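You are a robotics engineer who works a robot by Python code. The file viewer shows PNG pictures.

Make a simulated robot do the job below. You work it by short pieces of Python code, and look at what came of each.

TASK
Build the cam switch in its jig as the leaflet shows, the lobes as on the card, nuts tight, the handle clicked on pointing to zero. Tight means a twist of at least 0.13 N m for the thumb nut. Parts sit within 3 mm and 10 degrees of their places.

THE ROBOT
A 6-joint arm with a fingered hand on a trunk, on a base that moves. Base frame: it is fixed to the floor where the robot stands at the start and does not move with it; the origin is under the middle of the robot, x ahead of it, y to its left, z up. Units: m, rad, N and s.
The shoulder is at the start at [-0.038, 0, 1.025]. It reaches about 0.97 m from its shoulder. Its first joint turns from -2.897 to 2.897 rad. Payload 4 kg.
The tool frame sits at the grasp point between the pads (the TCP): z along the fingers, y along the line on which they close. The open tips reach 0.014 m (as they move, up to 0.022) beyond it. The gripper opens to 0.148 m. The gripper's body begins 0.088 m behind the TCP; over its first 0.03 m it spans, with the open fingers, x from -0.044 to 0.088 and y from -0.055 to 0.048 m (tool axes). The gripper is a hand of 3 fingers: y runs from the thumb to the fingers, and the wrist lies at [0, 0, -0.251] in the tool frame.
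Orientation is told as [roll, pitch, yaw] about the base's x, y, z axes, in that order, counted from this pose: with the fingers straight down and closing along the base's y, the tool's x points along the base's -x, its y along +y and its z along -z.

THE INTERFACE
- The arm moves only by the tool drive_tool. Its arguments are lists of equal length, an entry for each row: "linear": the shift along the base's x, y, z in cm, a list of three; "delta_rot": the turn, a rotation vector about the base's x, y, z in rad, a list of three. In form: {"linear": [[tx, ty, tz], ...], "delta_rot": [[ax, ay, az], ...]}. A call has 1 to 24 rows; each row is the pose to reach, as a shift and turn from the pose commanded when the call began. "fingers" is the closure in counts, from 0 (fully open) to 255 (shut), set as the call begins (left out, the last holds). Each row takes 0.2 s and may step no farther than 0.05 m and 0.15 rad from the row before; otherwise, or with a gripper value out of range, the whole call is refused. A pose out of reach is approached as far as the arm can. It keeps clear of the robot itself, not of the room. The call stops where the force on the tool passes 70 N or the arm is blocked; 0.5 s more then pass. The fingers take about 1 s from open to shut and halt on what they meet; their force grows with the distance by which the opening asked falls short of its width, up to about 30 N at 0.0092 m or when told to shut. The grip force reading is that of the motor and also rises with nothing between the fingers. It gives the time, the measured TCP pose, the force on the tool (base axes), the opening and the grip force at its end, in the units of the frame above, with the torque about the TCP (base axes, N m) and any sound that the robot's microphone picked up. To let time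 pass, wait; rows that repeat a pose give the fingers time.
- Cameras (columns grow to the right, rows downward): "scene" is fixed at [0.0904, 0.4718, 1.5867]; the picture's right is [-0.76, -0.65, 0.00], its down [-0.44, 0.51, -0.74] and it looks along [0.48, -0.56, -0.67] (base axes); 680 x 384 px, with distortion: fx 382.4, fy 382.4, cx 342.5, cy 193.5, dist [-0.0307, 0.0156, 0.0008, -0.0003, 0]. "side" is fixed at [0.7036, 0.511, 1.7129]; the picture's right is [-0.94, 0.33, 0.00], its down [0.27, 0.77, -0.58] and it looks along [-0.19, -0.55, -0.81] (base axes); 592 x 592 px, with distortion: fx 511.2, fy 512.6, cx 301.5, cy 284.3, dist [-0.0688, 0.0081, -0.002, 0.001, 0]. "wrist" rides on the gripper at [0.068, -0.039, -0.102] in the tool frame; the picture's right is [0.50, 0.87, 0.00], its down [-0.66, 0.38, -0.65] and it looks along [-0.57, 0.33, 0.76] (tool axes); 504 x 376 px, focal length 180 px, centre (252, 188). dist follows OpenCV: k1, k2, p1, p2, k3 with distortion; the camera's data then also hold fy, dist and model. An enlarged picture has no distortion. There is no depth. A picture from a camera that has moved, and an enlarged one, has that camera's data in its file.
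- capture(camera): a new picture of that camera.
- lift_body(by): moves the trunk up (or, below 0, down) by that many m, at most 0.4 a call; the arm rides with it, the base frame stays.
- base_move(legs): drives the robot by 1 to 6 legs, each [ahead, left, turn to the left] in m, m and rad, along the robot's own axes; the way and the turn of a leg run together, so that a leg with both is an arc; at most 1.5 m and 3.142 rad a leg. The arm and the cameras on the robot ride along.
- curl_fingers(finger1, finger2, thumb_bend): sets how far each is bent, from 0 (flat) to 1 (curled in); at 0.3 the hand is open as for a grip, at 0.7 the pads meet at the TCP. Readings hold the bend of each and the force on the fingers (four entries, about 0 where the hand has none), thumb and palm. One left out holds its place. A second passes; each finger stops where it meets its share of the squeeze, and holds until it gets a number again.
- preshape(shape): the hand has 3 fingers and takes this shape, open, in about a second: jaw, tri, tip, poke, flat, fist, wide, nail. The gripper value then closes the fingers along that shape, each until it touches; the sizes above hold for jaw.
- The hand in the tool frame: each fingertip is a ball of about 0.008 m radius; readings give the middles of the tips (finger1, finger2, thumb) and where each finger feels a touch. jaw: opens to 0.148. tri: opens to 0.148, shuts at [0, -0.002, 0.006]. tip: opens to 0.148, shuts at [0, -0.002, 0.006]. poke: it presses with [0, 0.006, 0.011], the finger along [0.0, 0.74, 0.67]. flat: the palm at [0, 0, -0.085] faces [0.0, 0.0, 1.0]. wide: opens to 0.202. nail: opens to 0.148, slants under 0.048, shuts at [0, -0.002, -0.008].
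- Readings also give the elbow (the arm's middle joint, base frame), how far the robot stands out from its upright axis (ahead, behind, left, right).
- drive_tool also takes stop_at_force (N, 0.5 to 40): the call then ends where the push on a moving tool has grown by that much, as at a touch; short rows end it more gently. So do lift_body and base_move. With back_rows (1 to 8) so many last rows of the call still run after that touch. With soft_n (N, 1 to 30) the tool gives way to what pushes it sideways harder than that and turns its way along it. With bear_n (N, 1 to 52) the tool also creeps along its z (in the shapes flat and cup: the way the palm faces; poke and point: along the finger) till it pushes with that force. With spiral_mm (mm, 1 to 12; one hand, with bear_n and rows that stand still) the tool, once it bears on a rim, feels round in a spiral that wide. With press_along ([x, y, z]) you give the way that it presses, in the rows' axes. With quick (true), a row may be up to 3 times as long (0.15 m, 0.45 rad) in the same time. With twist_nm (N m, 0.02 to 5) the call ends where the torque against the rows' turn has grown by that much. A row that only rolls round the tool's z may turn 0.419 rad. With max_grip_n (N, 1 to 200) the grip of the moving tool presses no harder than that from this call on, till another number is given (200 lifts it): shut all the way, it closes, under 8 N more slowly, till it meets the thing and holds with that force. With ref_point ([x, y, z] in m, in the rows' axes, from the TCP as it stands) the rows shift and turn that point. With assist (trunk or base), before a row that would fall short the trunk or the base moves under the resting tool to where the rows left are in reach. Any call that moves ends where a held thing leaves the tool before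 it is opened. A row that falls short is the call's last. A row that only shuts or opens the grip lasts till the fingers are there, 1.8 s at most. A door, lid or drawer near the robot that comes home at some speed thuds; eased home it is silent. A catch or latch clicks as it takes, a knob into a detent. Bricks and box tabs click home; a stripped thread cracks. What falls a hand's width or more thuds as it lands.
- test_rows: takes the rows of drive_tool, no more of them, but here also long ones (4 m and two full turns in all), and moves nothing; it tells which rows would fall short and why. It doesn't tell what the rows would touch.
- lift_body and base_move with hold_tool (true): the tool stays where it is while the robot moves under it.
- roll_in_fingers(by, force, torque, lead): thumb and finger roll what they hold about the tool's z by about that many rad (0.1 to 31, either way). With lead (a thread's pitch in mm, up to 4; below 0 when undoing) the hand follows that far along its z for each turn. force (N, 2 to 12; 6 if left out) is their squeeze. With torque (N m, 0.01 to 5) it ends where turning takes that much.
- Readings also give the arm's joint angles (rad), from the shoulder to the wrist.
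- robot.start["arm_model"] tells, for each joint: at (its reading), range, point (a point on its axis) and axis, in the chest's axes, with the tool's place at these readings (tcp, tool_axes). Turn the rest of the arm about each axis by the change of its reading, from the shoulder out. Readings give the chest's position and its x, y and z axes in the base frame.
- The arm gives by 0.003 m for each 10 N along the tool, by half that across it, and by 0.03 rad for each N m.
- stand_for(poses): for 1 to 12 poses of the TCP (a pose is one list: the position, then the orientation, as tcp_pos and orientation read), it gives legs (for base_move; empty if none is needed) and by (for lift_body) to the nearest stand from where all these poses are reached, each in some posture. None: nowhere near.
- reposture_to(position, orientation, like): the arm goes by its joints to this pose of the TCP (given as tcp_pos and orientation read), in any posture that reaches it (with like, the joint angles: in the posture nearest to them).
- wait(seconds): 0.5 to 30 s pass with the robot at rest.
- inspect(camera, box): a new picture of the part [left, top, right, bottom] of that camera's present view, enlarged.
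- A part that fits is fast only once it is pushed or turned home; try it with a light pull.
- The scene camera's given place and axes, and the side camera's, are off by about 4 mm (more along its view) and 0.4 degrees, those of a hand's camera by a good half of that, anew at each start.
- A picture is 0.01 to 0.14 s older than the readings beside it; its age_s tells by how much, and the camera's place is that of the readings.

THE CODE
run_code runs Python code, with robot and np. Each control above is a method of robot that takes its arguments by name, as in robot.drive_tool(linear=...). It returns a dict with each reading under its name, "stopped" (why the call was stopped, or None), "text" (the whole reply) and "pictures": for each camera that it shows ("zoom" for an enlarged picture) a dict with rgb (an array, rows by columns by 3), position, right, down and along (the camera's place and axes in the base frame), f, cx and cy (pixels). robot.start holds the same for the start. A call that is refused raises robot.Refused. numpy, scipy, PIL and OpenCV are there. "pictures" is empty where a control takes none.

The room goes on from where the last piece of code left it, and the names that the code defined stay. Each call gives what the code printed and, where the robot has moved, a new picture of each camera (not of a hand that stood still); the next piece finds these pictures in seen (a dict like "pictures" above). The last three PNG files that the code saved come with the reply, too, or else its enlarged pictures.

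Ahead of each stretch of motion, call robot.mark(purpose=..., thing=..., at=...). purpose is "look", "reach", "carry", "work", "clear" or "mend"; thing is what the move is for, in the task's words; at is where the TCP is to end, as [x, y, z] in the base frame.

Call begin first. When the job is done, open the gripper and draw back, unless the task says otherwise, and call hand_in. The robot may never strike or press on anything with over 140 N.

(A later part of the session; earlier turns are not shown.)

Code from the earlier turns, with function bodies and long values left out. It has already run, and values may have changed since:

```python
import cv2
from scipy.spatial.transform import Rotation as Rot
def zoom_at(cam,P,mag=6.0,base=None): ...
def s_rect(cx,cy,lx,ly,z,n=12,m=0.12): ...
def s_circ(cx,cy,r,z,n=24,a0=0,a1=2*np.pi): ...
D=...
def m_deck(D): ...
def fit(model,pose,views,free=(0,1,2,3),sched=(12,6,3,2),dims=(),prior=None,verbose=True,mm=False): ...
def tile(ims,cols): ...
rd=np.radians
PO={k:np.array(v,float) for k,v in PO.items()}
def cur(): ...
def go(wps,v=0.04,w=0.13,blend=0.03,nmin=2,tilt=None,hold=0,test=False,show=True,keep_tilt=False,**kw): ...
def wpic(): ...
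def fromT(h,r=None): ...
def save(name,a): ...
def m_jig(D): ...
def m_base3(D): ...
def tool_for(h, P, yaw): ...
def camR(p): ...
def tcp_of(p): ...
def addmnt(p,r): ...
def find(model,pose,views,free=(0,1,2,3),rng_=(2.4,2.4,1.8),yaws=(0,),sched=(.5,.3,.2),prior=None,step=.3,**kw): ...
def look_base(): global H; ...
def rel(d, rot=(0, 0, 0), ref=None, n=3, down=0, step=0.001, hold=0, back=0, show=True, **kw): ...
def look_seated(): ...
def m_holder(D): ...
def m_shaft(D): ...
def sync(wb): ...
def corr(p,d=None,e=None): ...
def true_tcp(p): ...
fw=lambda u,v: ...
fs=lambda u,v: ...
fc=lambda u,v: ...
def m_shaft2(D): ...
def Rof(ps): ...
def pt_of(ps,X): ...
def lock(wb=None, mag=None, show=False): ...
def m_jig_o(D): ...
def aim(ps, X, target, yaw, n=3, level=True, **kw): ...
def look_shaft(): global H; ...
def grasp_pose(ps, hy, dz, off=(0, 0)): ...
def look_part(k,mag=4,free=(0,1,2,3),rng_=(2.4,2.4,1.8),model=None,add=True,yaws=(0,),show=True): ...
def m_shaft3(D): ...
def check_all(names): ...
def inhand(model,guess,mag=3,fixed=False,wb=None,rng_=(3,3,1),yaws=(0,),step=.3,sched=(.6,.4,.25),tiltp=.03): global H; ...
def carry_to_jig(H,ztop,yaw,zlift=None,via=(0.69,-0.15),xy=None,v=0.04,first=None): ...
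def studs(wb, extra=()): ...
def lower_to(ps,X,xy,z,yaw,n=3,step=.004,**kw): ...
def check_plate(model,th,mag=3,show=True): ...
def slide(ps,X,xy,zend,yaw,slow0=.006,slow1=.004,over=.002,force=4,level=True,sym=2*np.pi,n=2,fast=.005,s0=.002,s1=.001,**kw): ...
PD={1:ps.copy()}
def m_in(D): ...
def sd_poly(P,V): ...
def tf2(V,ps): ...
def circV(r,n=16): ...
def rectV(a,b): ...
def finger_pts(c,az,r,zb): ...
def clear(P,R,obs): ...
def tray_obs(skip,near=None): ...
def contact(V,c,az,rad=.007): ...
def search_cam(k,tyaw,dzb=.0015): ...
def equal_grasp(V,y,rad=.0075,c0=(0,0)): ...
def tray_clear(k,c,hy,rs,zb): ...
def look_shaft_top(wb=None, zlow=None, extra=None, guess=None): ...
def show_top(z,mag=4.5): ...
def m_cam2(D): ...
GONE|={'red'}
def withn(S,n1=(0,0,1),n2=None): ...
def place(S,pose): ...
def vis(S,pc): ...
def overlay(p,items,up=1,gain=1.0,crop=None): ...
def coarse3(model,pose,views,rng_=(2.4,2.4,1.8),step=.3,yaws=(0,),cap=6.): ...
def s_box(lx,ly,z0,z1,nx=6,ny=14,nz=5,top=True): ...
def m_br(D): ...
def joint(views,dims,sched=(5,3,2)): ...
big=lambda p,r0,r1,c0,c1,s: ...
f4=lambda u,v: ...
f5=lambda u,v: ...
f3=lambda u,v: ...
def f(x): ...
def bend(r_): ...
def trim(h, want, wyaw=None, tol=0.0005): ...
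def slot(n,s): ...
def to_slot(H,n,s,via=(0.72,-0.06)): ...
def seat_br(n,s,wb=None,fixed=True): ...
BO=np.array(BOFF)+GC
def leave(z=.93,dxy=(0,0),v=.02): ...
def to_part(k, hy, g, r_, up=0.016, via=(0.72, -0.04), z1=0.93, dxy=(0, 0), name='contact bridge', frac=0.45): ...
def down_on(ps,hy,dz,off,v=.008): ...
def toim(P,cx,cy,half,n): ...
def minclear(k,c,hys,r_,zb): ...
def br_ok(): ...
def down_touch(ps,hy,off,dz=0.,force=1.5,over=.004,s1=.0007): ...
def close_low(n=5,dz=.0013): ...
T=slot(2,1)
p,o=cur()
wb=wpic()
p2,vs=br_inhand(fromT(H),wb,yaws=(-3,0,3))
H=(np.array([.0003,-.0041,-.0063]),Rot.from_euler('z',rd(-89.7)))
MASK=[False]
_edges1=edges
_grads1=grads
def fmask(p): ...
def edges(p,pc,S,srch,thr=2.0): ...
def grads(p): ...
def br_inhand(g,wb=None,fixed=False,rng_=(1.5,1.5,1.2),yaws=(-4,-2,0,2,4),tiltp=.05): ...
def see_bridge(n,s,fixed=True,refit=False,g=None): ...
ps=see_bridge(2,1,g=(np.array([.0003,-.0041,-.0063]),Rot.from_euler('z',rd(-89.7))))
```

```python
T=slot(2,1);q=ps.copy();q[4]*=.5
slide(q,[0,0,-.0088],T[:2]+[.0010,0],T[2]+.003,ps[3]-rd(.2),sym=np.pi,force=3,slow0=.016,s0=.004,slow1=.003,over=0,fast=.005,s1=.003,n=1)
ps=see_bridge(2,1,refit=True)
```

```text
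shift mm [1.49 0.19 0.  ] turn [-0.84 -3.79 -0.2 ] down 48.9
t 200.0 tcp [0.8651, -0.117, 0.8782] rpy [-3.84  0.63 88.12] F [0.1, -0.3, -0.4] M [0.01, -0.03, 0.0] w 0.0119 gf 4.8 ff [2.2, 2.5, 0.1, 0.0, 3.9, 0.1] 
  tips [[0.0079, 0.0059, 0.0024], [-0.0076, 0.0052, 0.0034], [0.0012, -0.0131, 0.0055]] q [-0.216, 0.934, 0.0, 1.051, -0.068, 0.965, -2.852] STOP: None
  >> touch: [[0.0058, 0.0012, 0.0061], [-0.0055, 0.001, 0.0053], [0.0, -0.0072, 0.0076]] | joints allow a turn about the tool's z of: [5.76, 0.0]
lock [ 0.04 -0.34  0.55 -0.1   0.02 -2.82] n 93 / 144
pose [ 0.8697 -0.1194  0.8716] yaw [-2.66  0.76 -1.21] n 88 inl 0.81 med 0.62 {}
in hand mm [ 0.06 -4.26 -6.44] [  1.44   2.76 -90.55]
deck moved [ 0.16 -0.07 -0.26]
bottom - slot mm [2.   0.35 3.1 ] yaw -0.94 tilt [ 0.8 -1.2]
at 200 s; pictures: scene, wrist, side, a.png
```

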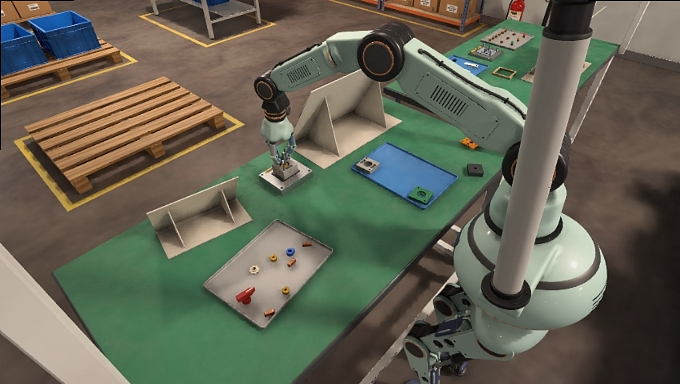

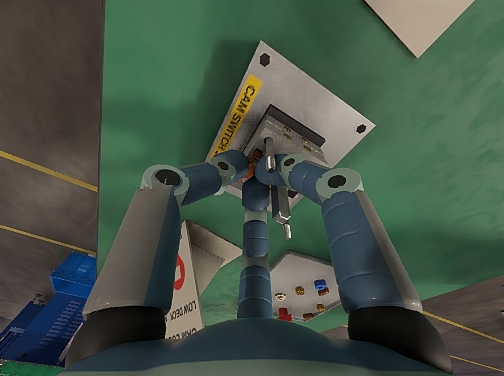

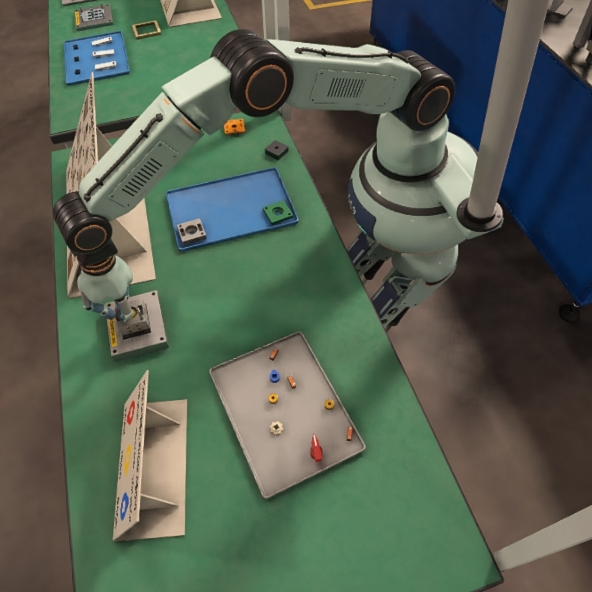

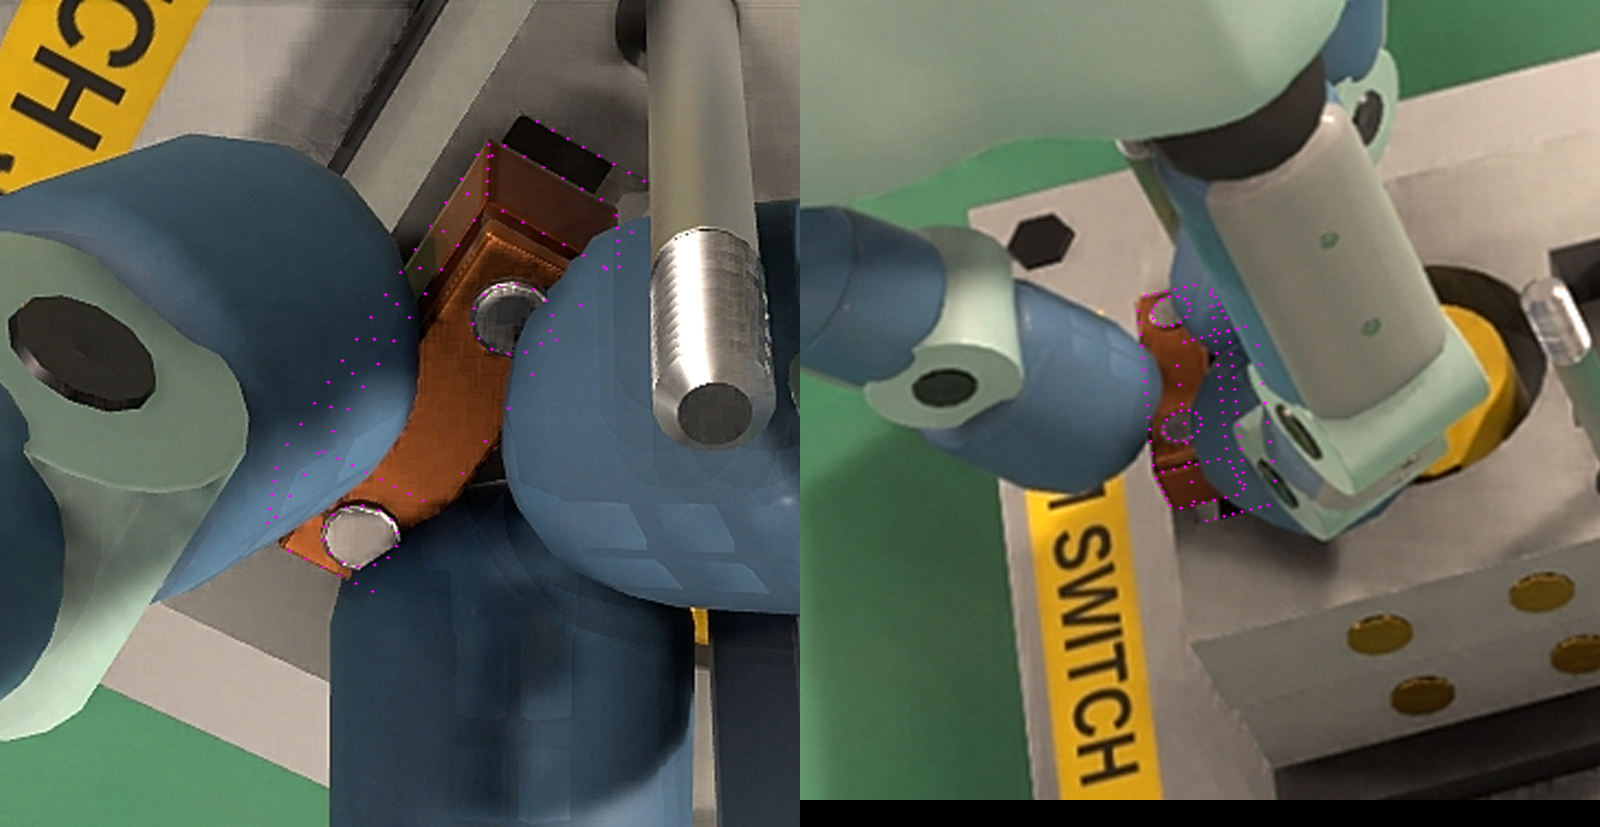

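```python
T=slot(2,1)
slide(ps,[0,0,-.0088],T[:2],T[2]-.002,T[3],sym=np.pi,force=2.0,slow0=0,slow1=.006,over=0.0005,s1=.001,n=2,level=False)
ps=see_bridge(2,1,refit=True)
```

```text
shift mm [-2.01 -0.29  0.  ] turn [0.   0.   0.94] down 5.1
t 202.3 tcp [0.8629, -0.1174, 0.8729] rpy [-3.95  0.57 88.81] F [-1.1, 0.6, 1.0] M [-0.02, 0.01, -0.03] w 0.0078 gf 5.2 ff [0.0, 0.0, 0.0, 0.0, 0.0, 0.0] 
  tips [[0.0065, 0.003, 0.004], [-0.0056, 0.003, 0.0037], [-0.0002, -0.0075, 0.0042]] q [-0.215, 0.932, 0.0, 1.068, -0.068, 0.948, -2.868] STOP: stopped in row 8: the held thing left the tool; the commanded pose is now the measured one
  >> joints allow a turn about the tool's z of: [5.76, 0.0] | stopped in row 8: the held thing left the tool; the commanded pose is now the measured one
lock [ 0.61 -0.85 -0.63 -0.02  0.01 -0.13] n 92 / 144
pose [ 0.868  -0.1199  0.8677] yaw [-1.84  0.1  -0.37] n 44 inl 0.82 med 0.47 {}
in hand mm [ 0.3  -5.14 -5.5 ] [  0.77   3.56 -90.59]
deck moved [ 0.53 -0.23  0.07]
bottom - slot mm [-0.32 -0.06 -0.9 ] yaw -0.16 tilt [ 0.1 -0.4]
at 202 s; pictures: scene, wrist, side, a.png
```

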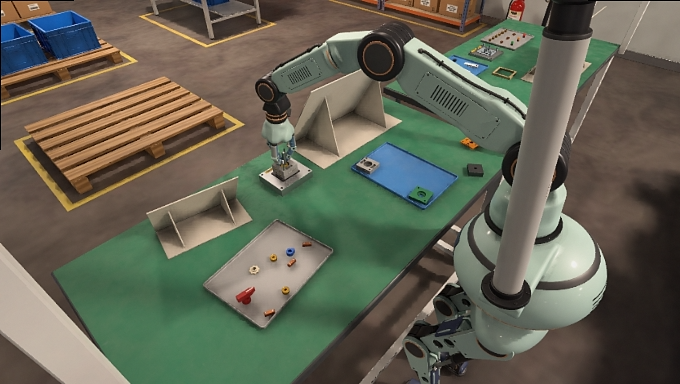

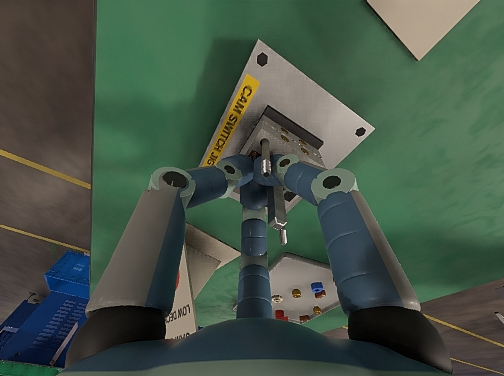

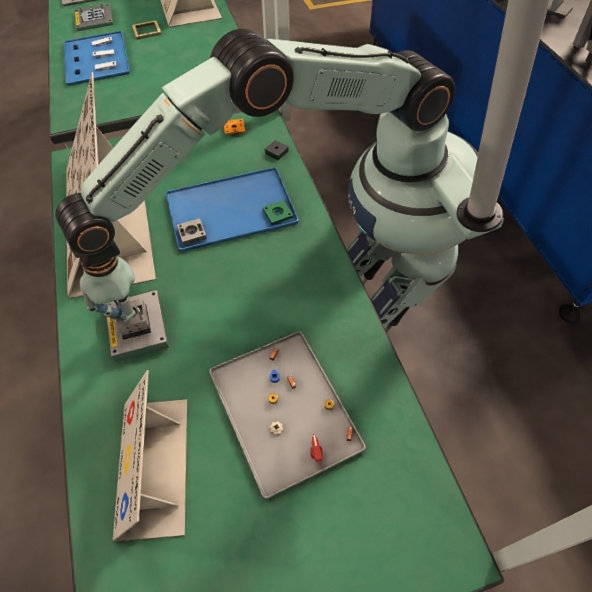

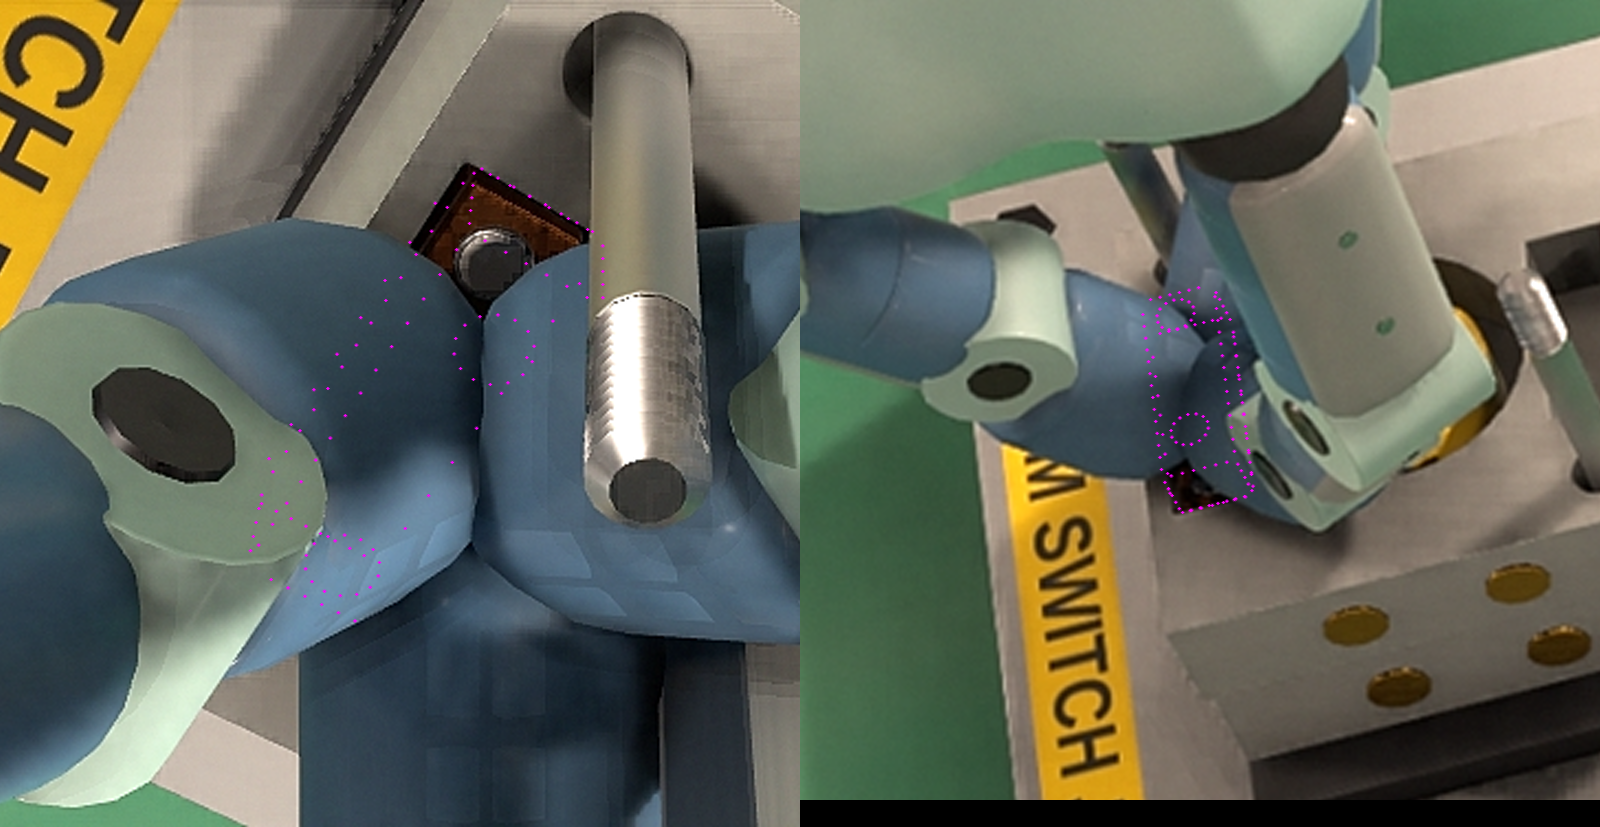

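```python
hy=PO['br3'][3]+np.pi/2;g=grasp_pose(PO['br3'],hy,-.0003,BO)
to_part('br3',hy,g,.0195,via=(0.72,-0.04),dxy=(.0005,0))
def seat_fixed(n,s):
    T=slot(n,s);g=np.r_[T[:2],T[2]-.0013,T[3],0,0]
    def m(D): return np.vstack([s_circ(0,sg*D['bro'],D['brr'],D['bdz'],14) for sg in(1,-1)])
    vs=[zoom_at('side',g[:3]),zoom_at('scene',g[:3])]
    p=find(m,g,vs,free=(0,1,2),rng_=(.6,.6,2.4),sched=(.5,.35),prior=[.0005,.0005,1,.03],verbose=False)
    print('bridge - seat mm',((p-g)[:3]*1e3).round(2))
    return [overlay(v,[place(m(D),g)],2.5,1.4,600) for v in vs]
save('b.png',tile(seat_fixed(2,1),2))
ps,v=look_part('br3',5,yaws=(-3,0,3))
```

```text
t 206.2 tcp [0.5818, 0.1049, 0.8363] rpy [ 0.23  0.29 92.65] F [0.2, 0.7, -0.2] M [-0.02, 0.0, 0.01] w 0.0234 gf 0.1 ff [0.0, 0.0, 0.1, 0.0, 0.0, 0.1] 
  tips [[0.0168, 0.0092, 0.0063], [-0.0166, 0.0098, 0.0057], [-0.0008, -0.0184, 0.006]] q [-0.754, 0.726, 0.0, 1.723, -0.157, 0.607, -2.306] STOP: None
  >> joints allow a turn about the tool's z of: [5.236, -0.698]
bridge - seat mm [-0.04  0.16 -0.48]
pose [0.5831 0.1065 0.8135] yaw [3.92] n 91 inl 0.81 med 0.67 {}
br3 seen - stored mm [-0.81  1.25 -0.28] tcp(pic) [0.5822 0.1042 0.8372]
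at 206 s; pictures: scene, wrist, side, b.png, a.png
```

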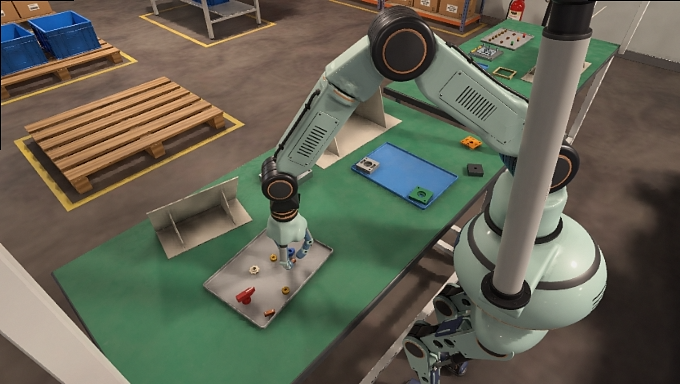

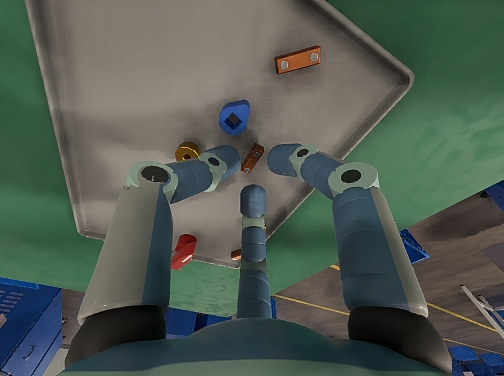

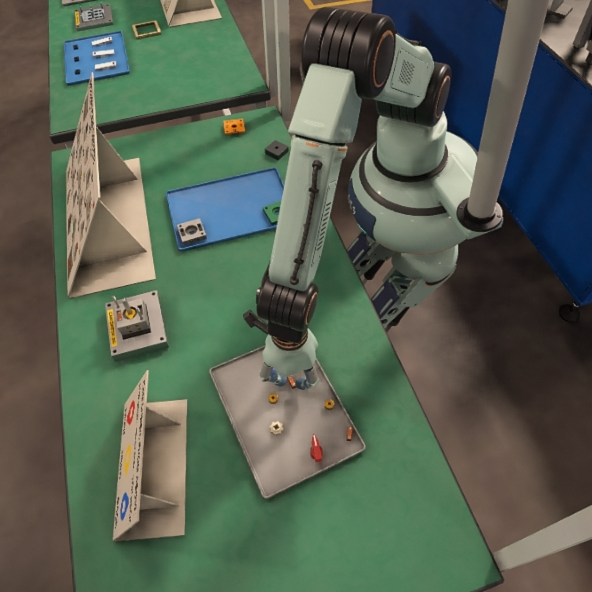

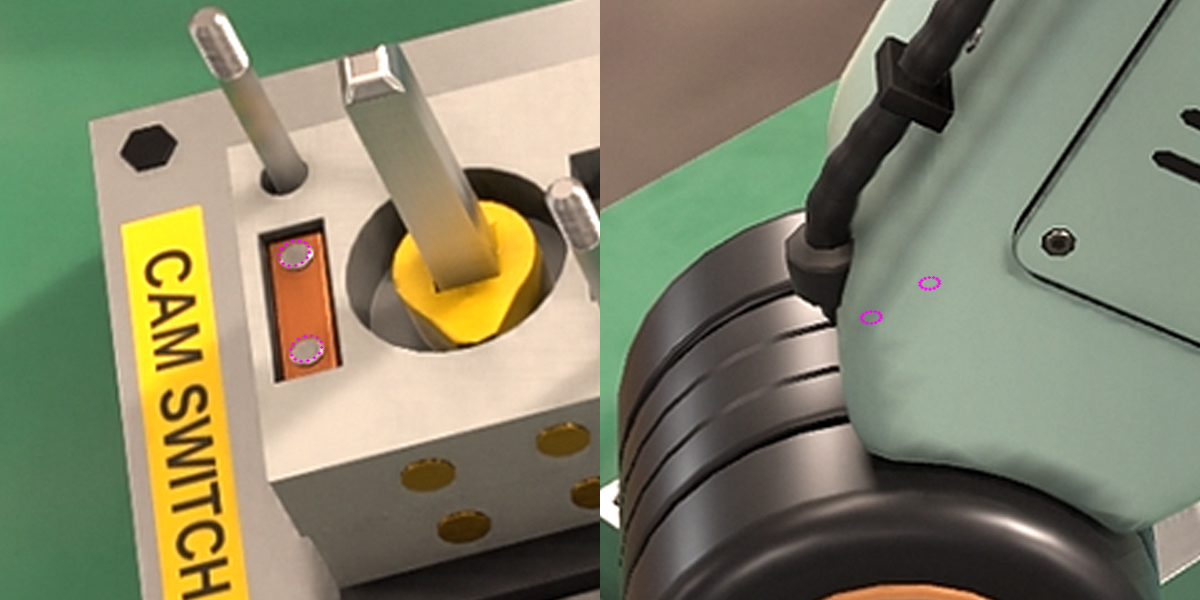

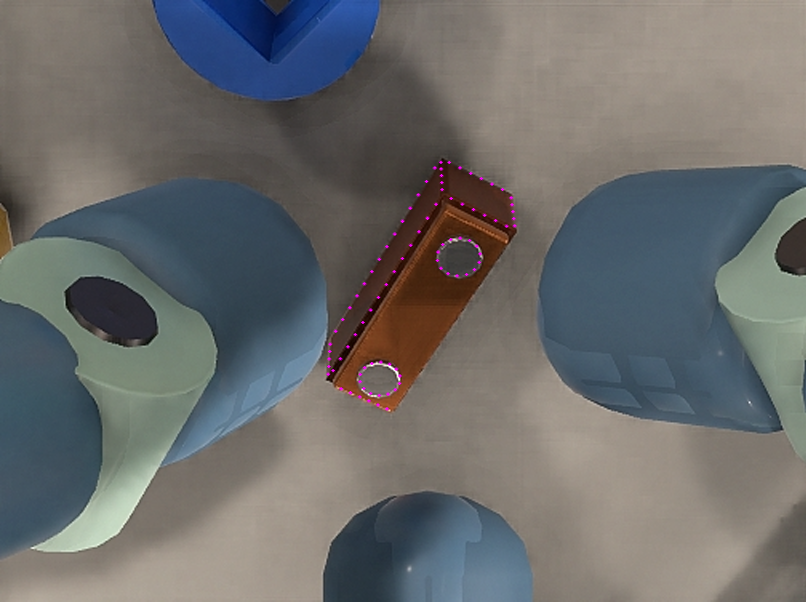

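```python
def take_bridge(ps,hy,off=None):
    off=BO if off is None else off
    down_touch(ps,hy,off)
    wb=wpic();sync(wb)
    p2,vs=br_inhand(fromT((np.array([*off,-.0054]),Rot.from_euler('z',ps[3]-hy))),wb,rng_=(2.1,2.1,1.8))
    save('a.png',overlay(vs[0],[place(m_br(D),p2)],1.6,1.3))
    if abs(H[0][0]-.0002)<.0014 and abs(H[0][1]+.004)<.0014 and H[0][2]>-.0061:
        close_low();wb=wpic();sync(wb)
        p2,vs=br_inhand(p2,wb);save('b.png',overlay(vs[0],[place(m_br(D),p2)],1.6,1.3))
    else: print('NOT CLOSED')
    return p2
p2=take_bridge(ps,ps[3]+np.pi/2)
```

```text
t 208.3 tcp [0.5789, 0.1062, 0.8182] rpy [-0.11 -0.23 94.08] F [-0.5, 0.2, 0.7] M [0.04, 0.02, 0.01] w 0.0236 gf 0.1 ff [0.3, 0.1, 0.1, 0.0, 0.2, 0.0] 
  tips [[0.0168, 0.0092, 0.0063], [-0.0166, 0.0098, 0.0057], [-0.0008, -0.0184, 0.006]] q [-0.757, 0.756, 0.0, 1.73, -0.169, 0.562, -2.314] STOP: stopped in row 8: the force on the tool changed by as much as was asked; the commanded pose now lies on the row's line, as far along as the tool got
  >> joints allow a turn about the tool's z of: [5.236, -0.698] | stopped in row 8: the force on the tool changed by as much as was asked; the commanded pose now lies on the row's line, as far along as the tool got
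pose [0.5834 0.1053 0.8145] yaw [ 2.83 -0.75  0.5 ] n 89 inl 0.87 med 0.56 {}
in hand mm [-0.01 -4.37 -5.09] [ -0.76   0.59 -91.16]
t 209.4 tcp [0.5792, 0.1063, 0.8181] rpy [-0.11 -0.23 94.08] F [1.2, 0.5, 1.6] M [0.01, -0.04, -0.04] w 0.0124 gf 5.0 ff [2.0, 2.4, 0.1, 0.0, 6.3, 0.0] 
  tips [[0.0081, 0.007, 0.0037], [-0.0079, 0.0067, 0.0039], [0.0004, -0.0133, 0.0062]] q [-0.757, 0.756, 0.0, 1.73, -0.169, 0.56, -2.314] STOP: None
  >> mean force: [0.08, 0.17, 2.03] | touch: [[0.0074, 0.0003, 0.0061], [-0.0076, 0.0002, 0.0059], [0.0003, -0.0098, 0.0087]] | joints allow a turn about the tool's z of: [5.236, -0.698]
pose [0.5836 0.1053 0.8143] yaw [ 4.34 -0.21  0.72] n 54 inl 0.7 med 0.55 {}
in hand mm [-0.02 -4.31 -5.24] [ -0.22   0.85 -89.66]
at 209 s; pictures: scene, wrist, side, a.png, b.png
```

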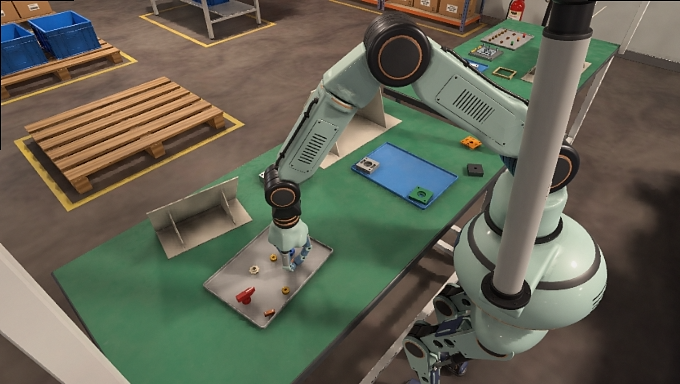

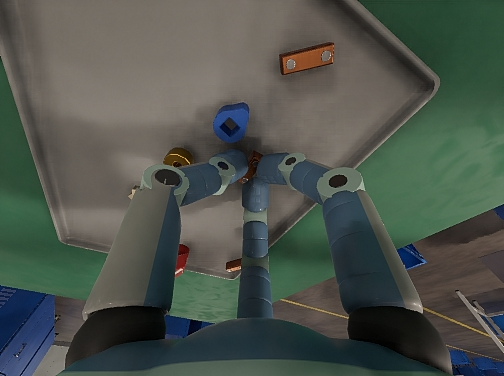

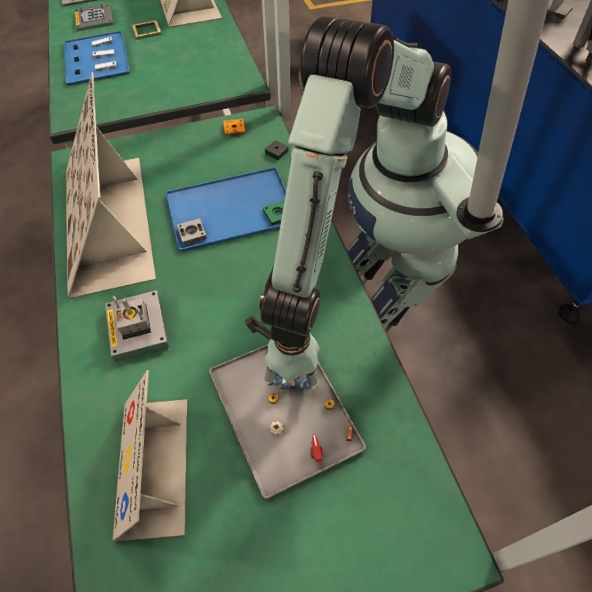

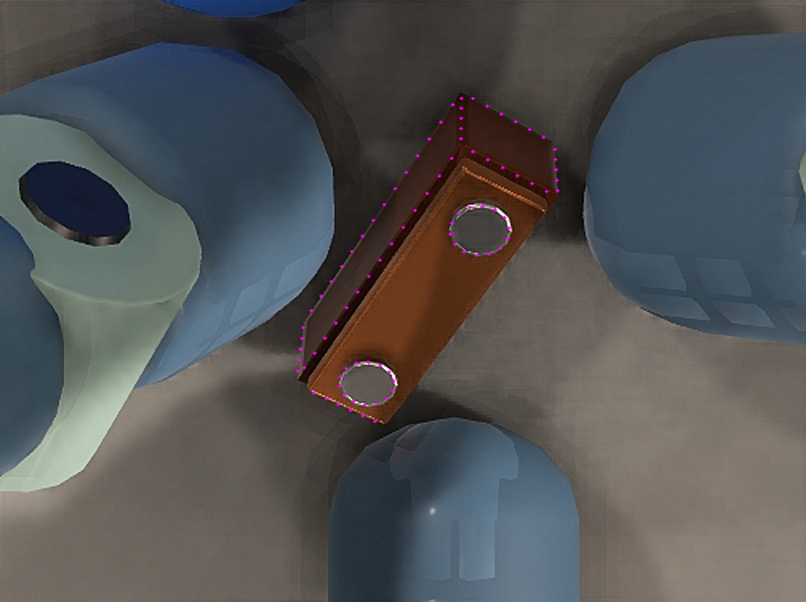

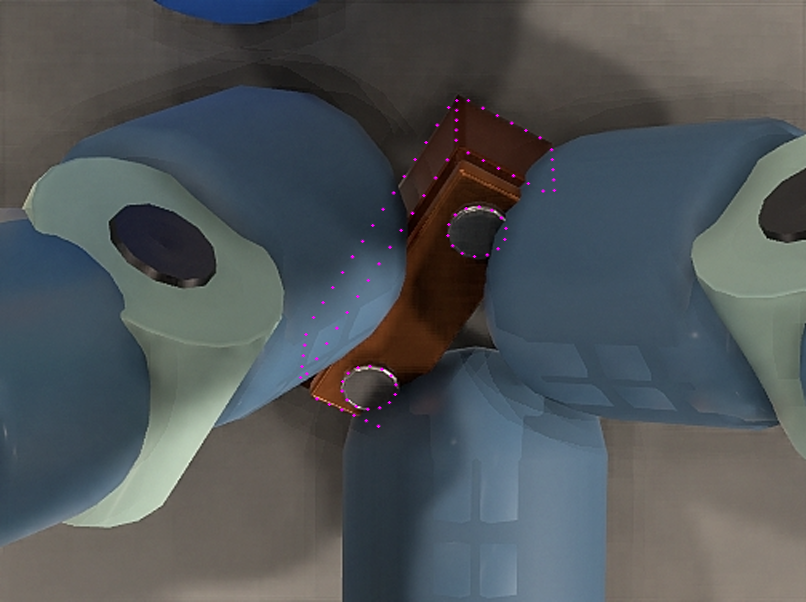

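```python
GONE.add('br3')
H=(H[0]+[0,0,-.0005],H[1])
r=to_slot(H,2,-1)
if not r['stopped']: ps=see_bridge(2,-1)
```

```text
t 215.7 tcp [0.8316, -0.1178, 0.9221] rpy [  0.11  -0.17 -92.02] F [0.0, 0.0, -0.4] M [0.03, -0.04, 0.03] w 0.0113 gf 5.0 ff [2.1, 2.2, 0.0, 0.1, 3.9, 0.0] 
  tips [[0.0084, 0.0064, 0.0035], [-0.0075, 0.0061, 0.0043], [0.0004, -0.0133, 0.0062]] q [-0.218, 0.813, 0.0, 1.154, -0.035, 1.045, 0.272] STOP: None
  >> touch: [[0.0068, 0.0015, 0.0064], [-0.0073, 0.001, 0.0066], [-0.0003, -0.0071, 0.0069]] | joints allow a turn about the tool's z of: [2.618, -3.142]
lock [-0.02  0.2  -0.03 -0.23  0.22  0.49] n 109 / 144
pose [ 0.8279 -0.1178  0.9176] yaw [178.32   1.11  -4.55] n 107 inl 0.73 med 1.1 {}
in hand mm [-0.17 -4.45 -5.76] [ -1.31   4.39 -89.73]
bottom - slot mm [ 2.18  0.98 48.97] yaw -0.0 tilt [ 1.1 -4.6]
at 216 s; pictures: scene, wrist, side, a.png
```

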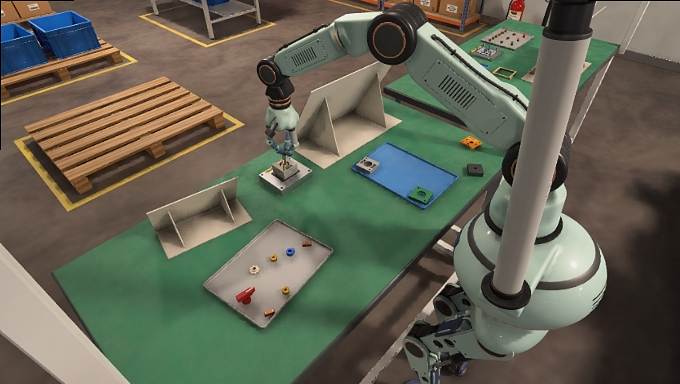

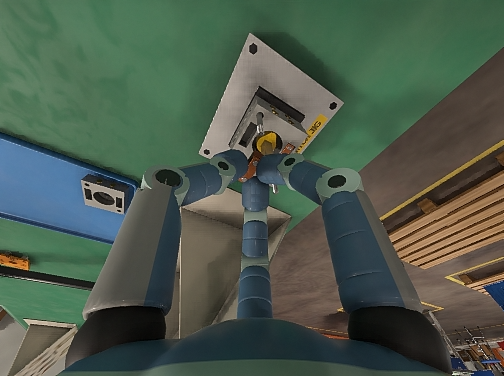

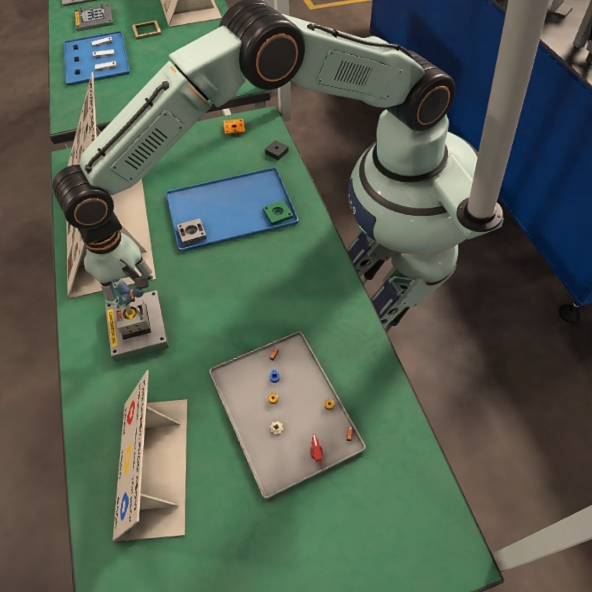

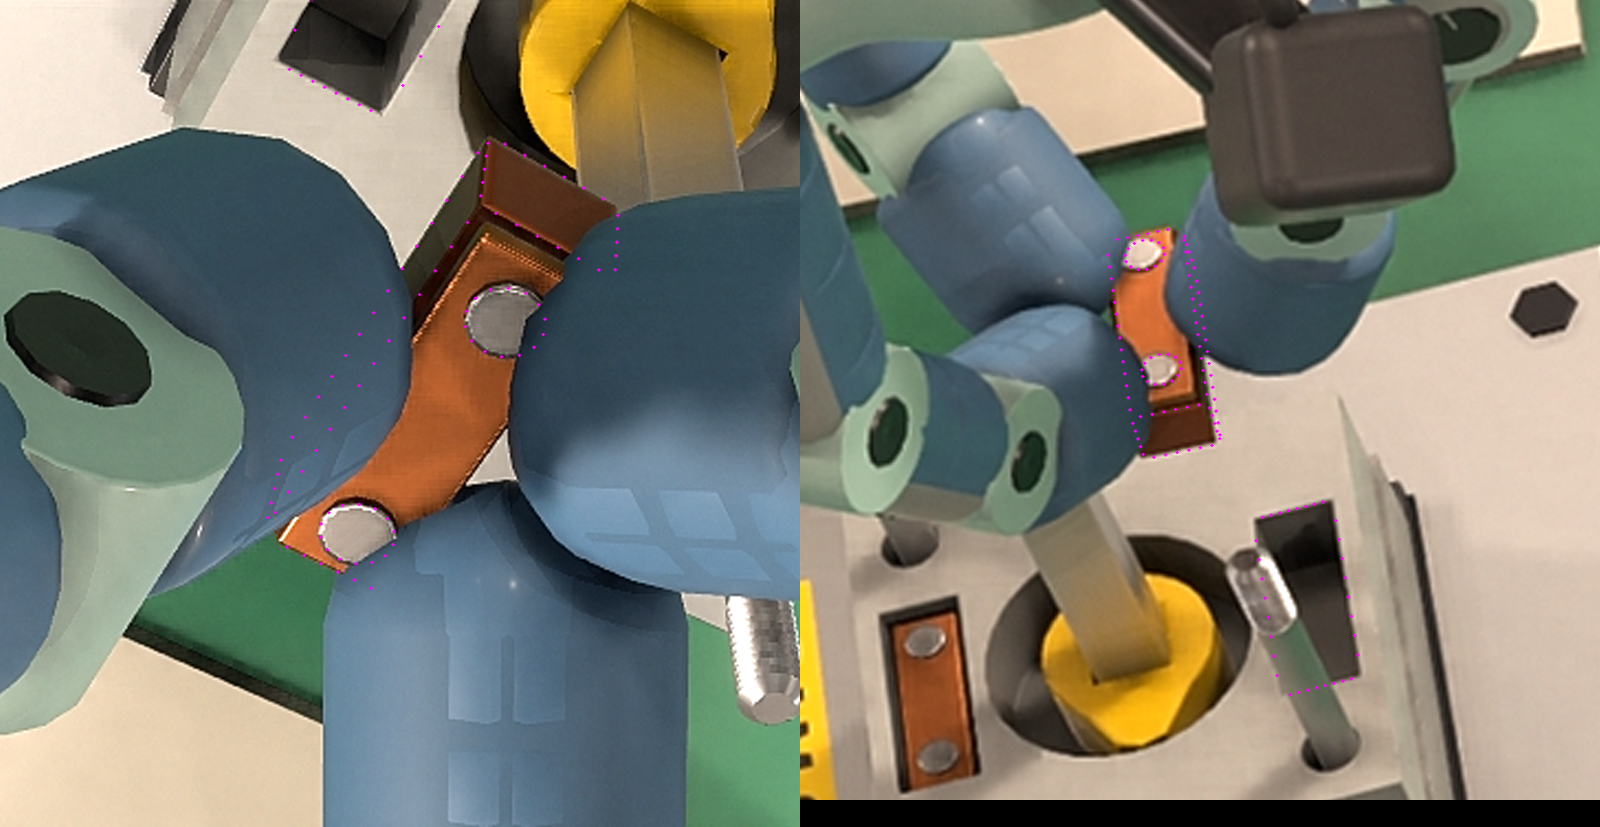

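```python
T=slot(2,-1);q=ps.copy();q[4]*=.5;q[5]*=.8
slide(q,[0,0,-.0088],T[:2]+[-.0008,0],T[2]+.003,T[3],sym=np.pi,force=3,slow0=.012,s0=.004,slow1=.003,over=0,fast=.005,s1=.003,n=2)
ps=see_bridge(2,-1,refit=True)
```

```text
shift mm [-2.87 -0.84  0.  ] turn [-0.55  3.64  0.  ] down 46.0
t 218.9 tcp [0.8278, -0.1188, 0.8779] rpy [ -3.61  -0.74 -91.85] F [0.0, -0.2, 0.5] M [0.02, 0.01, -0.02] w 0.011 gf 4.8 ff [2.0, 2.1, 0.0, 0.1, 3.9, 0.0] 
  tips [[0.0084, 0.0064, 0.0035], [-0.0075, 0.0061, 0.0043], [0.0004, -0.0133, 0.0062]] q [-0.215, 0.918, 0.0, 1.08, -0.03, 1.077, 0.265] STOP: None
  >> touch: [[0.0076, 0.0015, 0.0054], [-0.0068, 0.0013, 0.0058], [-0.0011, -0.0068, 0.0081]] | joints allow a turn about the tool's z of: [2.618, -3.142]
lock [ 0.59  0.49 -1.24  0.03  0.09  0.11] n 93 / 144
pose [ 0.8253 -0.1189  0.8725] yaw [177.87  -0.23   0.34] n 123 inl 0.89 med 0.66 {}
in hand mm [-0.15 -4.4  -6.12] [ -0.49   3.32 -90.15]
deck moved [0.   0.33 0.21]
bottom - slot mm [-1.14 -0.67  3.65] yaw -0.51 tilt [-0.2  0.3]
at 219 s; pictures: scene, wrist, side, a.png
```

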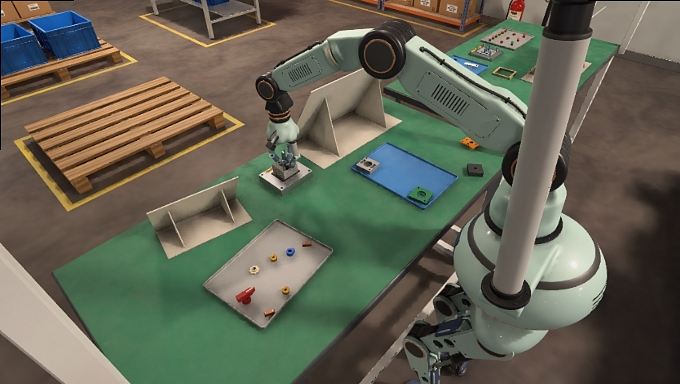

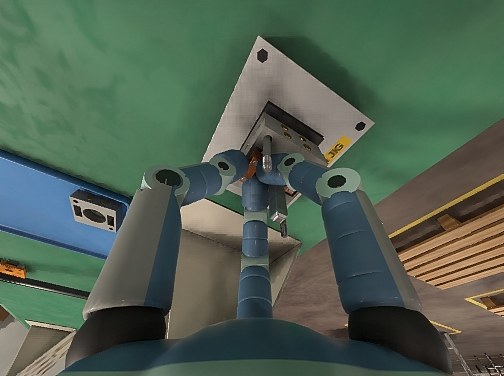

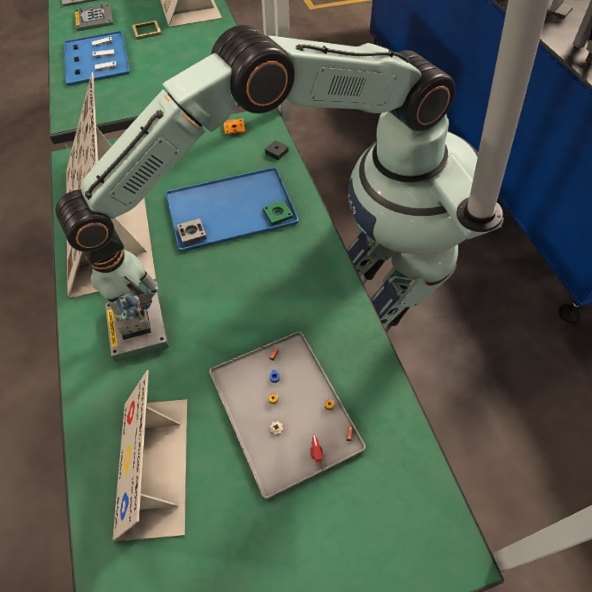

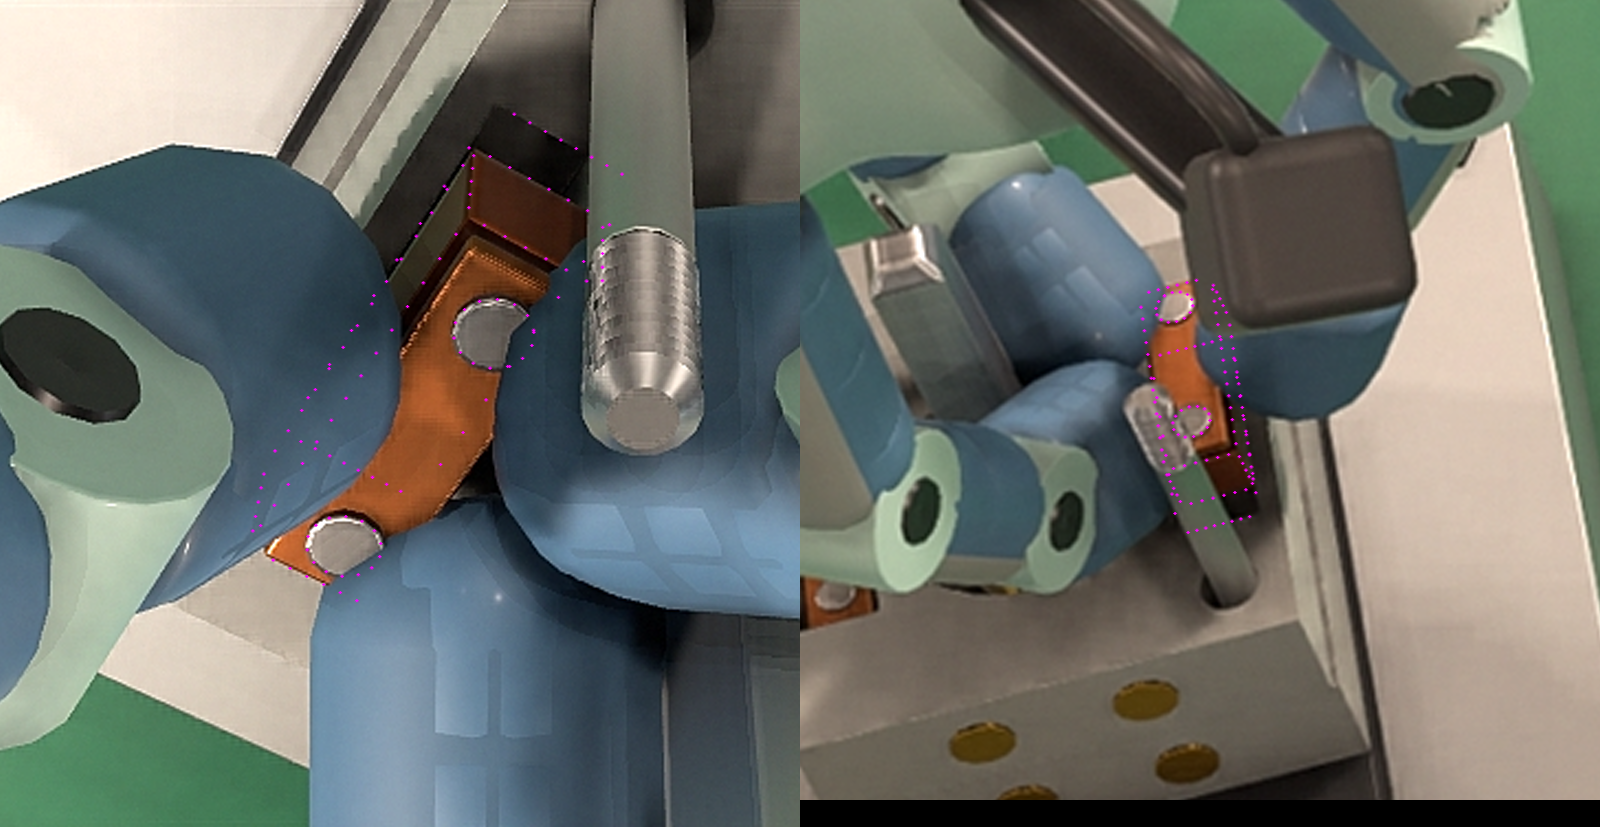

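```python
T=slot(2,-1)
slide(ps,[0,0,-.0088],T[:2],T[2]-.0013,T[3],sym=np.pi,force=2.0,slow0=0,slow1=.006,over=0.0003,s1=.001,n=2,level=False)
ps=see_bridge(2,-1,refit=True)
```

```text
shift mm [1.15 0.63 0.  ] turn [0.   0.   0.51] down 4.9
t 220.9 tcp [0.8288, -0.1187, 0.8735] rpy [ -3.55  -0.8  -91.39] F [-0.7, 0.1, -0.6] M [-0.01, 0.03, -0.05] w 0.011 gf 4.7 ff [2.1, 2.1, 0.0, 0.0, 3.8, 0.0] 
  tips [[0.0084, 0.0064, 0.0035], [-0.0075, 0.0061, 0.0043], [0.0004, -0.0133, 0.0062]] q [-0.215, 0.93, 0.0, 1.07, -0.03, 1.075, 0.258] STOP: None
  >> touch: [[0.0068, 0.0008, 0.0058], [-0.007, 0.0016, 0.0067], [0.0002, -0.0068, 0.0071]] | joints allow a turn about the tool's z of: [2.618, -3.142]
lock [ 0.13  0.12 -1.86  0.12  0.02 -0.01] n 95 / 144
pose [ 0.8264 -0.1175  0.868 ] yaw [178.66   0.29   0.27] n 109 inl 0.69 med 1.09 {}
in hand mm [-0.49 -4.53 -5.59] [ -1.07   3.18 -89.85]
deck moved [-0.17  0.18  0.08]
bottom - slot mm [ 0.12  0.61 -0.85] yaw 0.32 tilt [0.3 0.3]
at 221 s; pictures: scene, wrist, side, a.png
```

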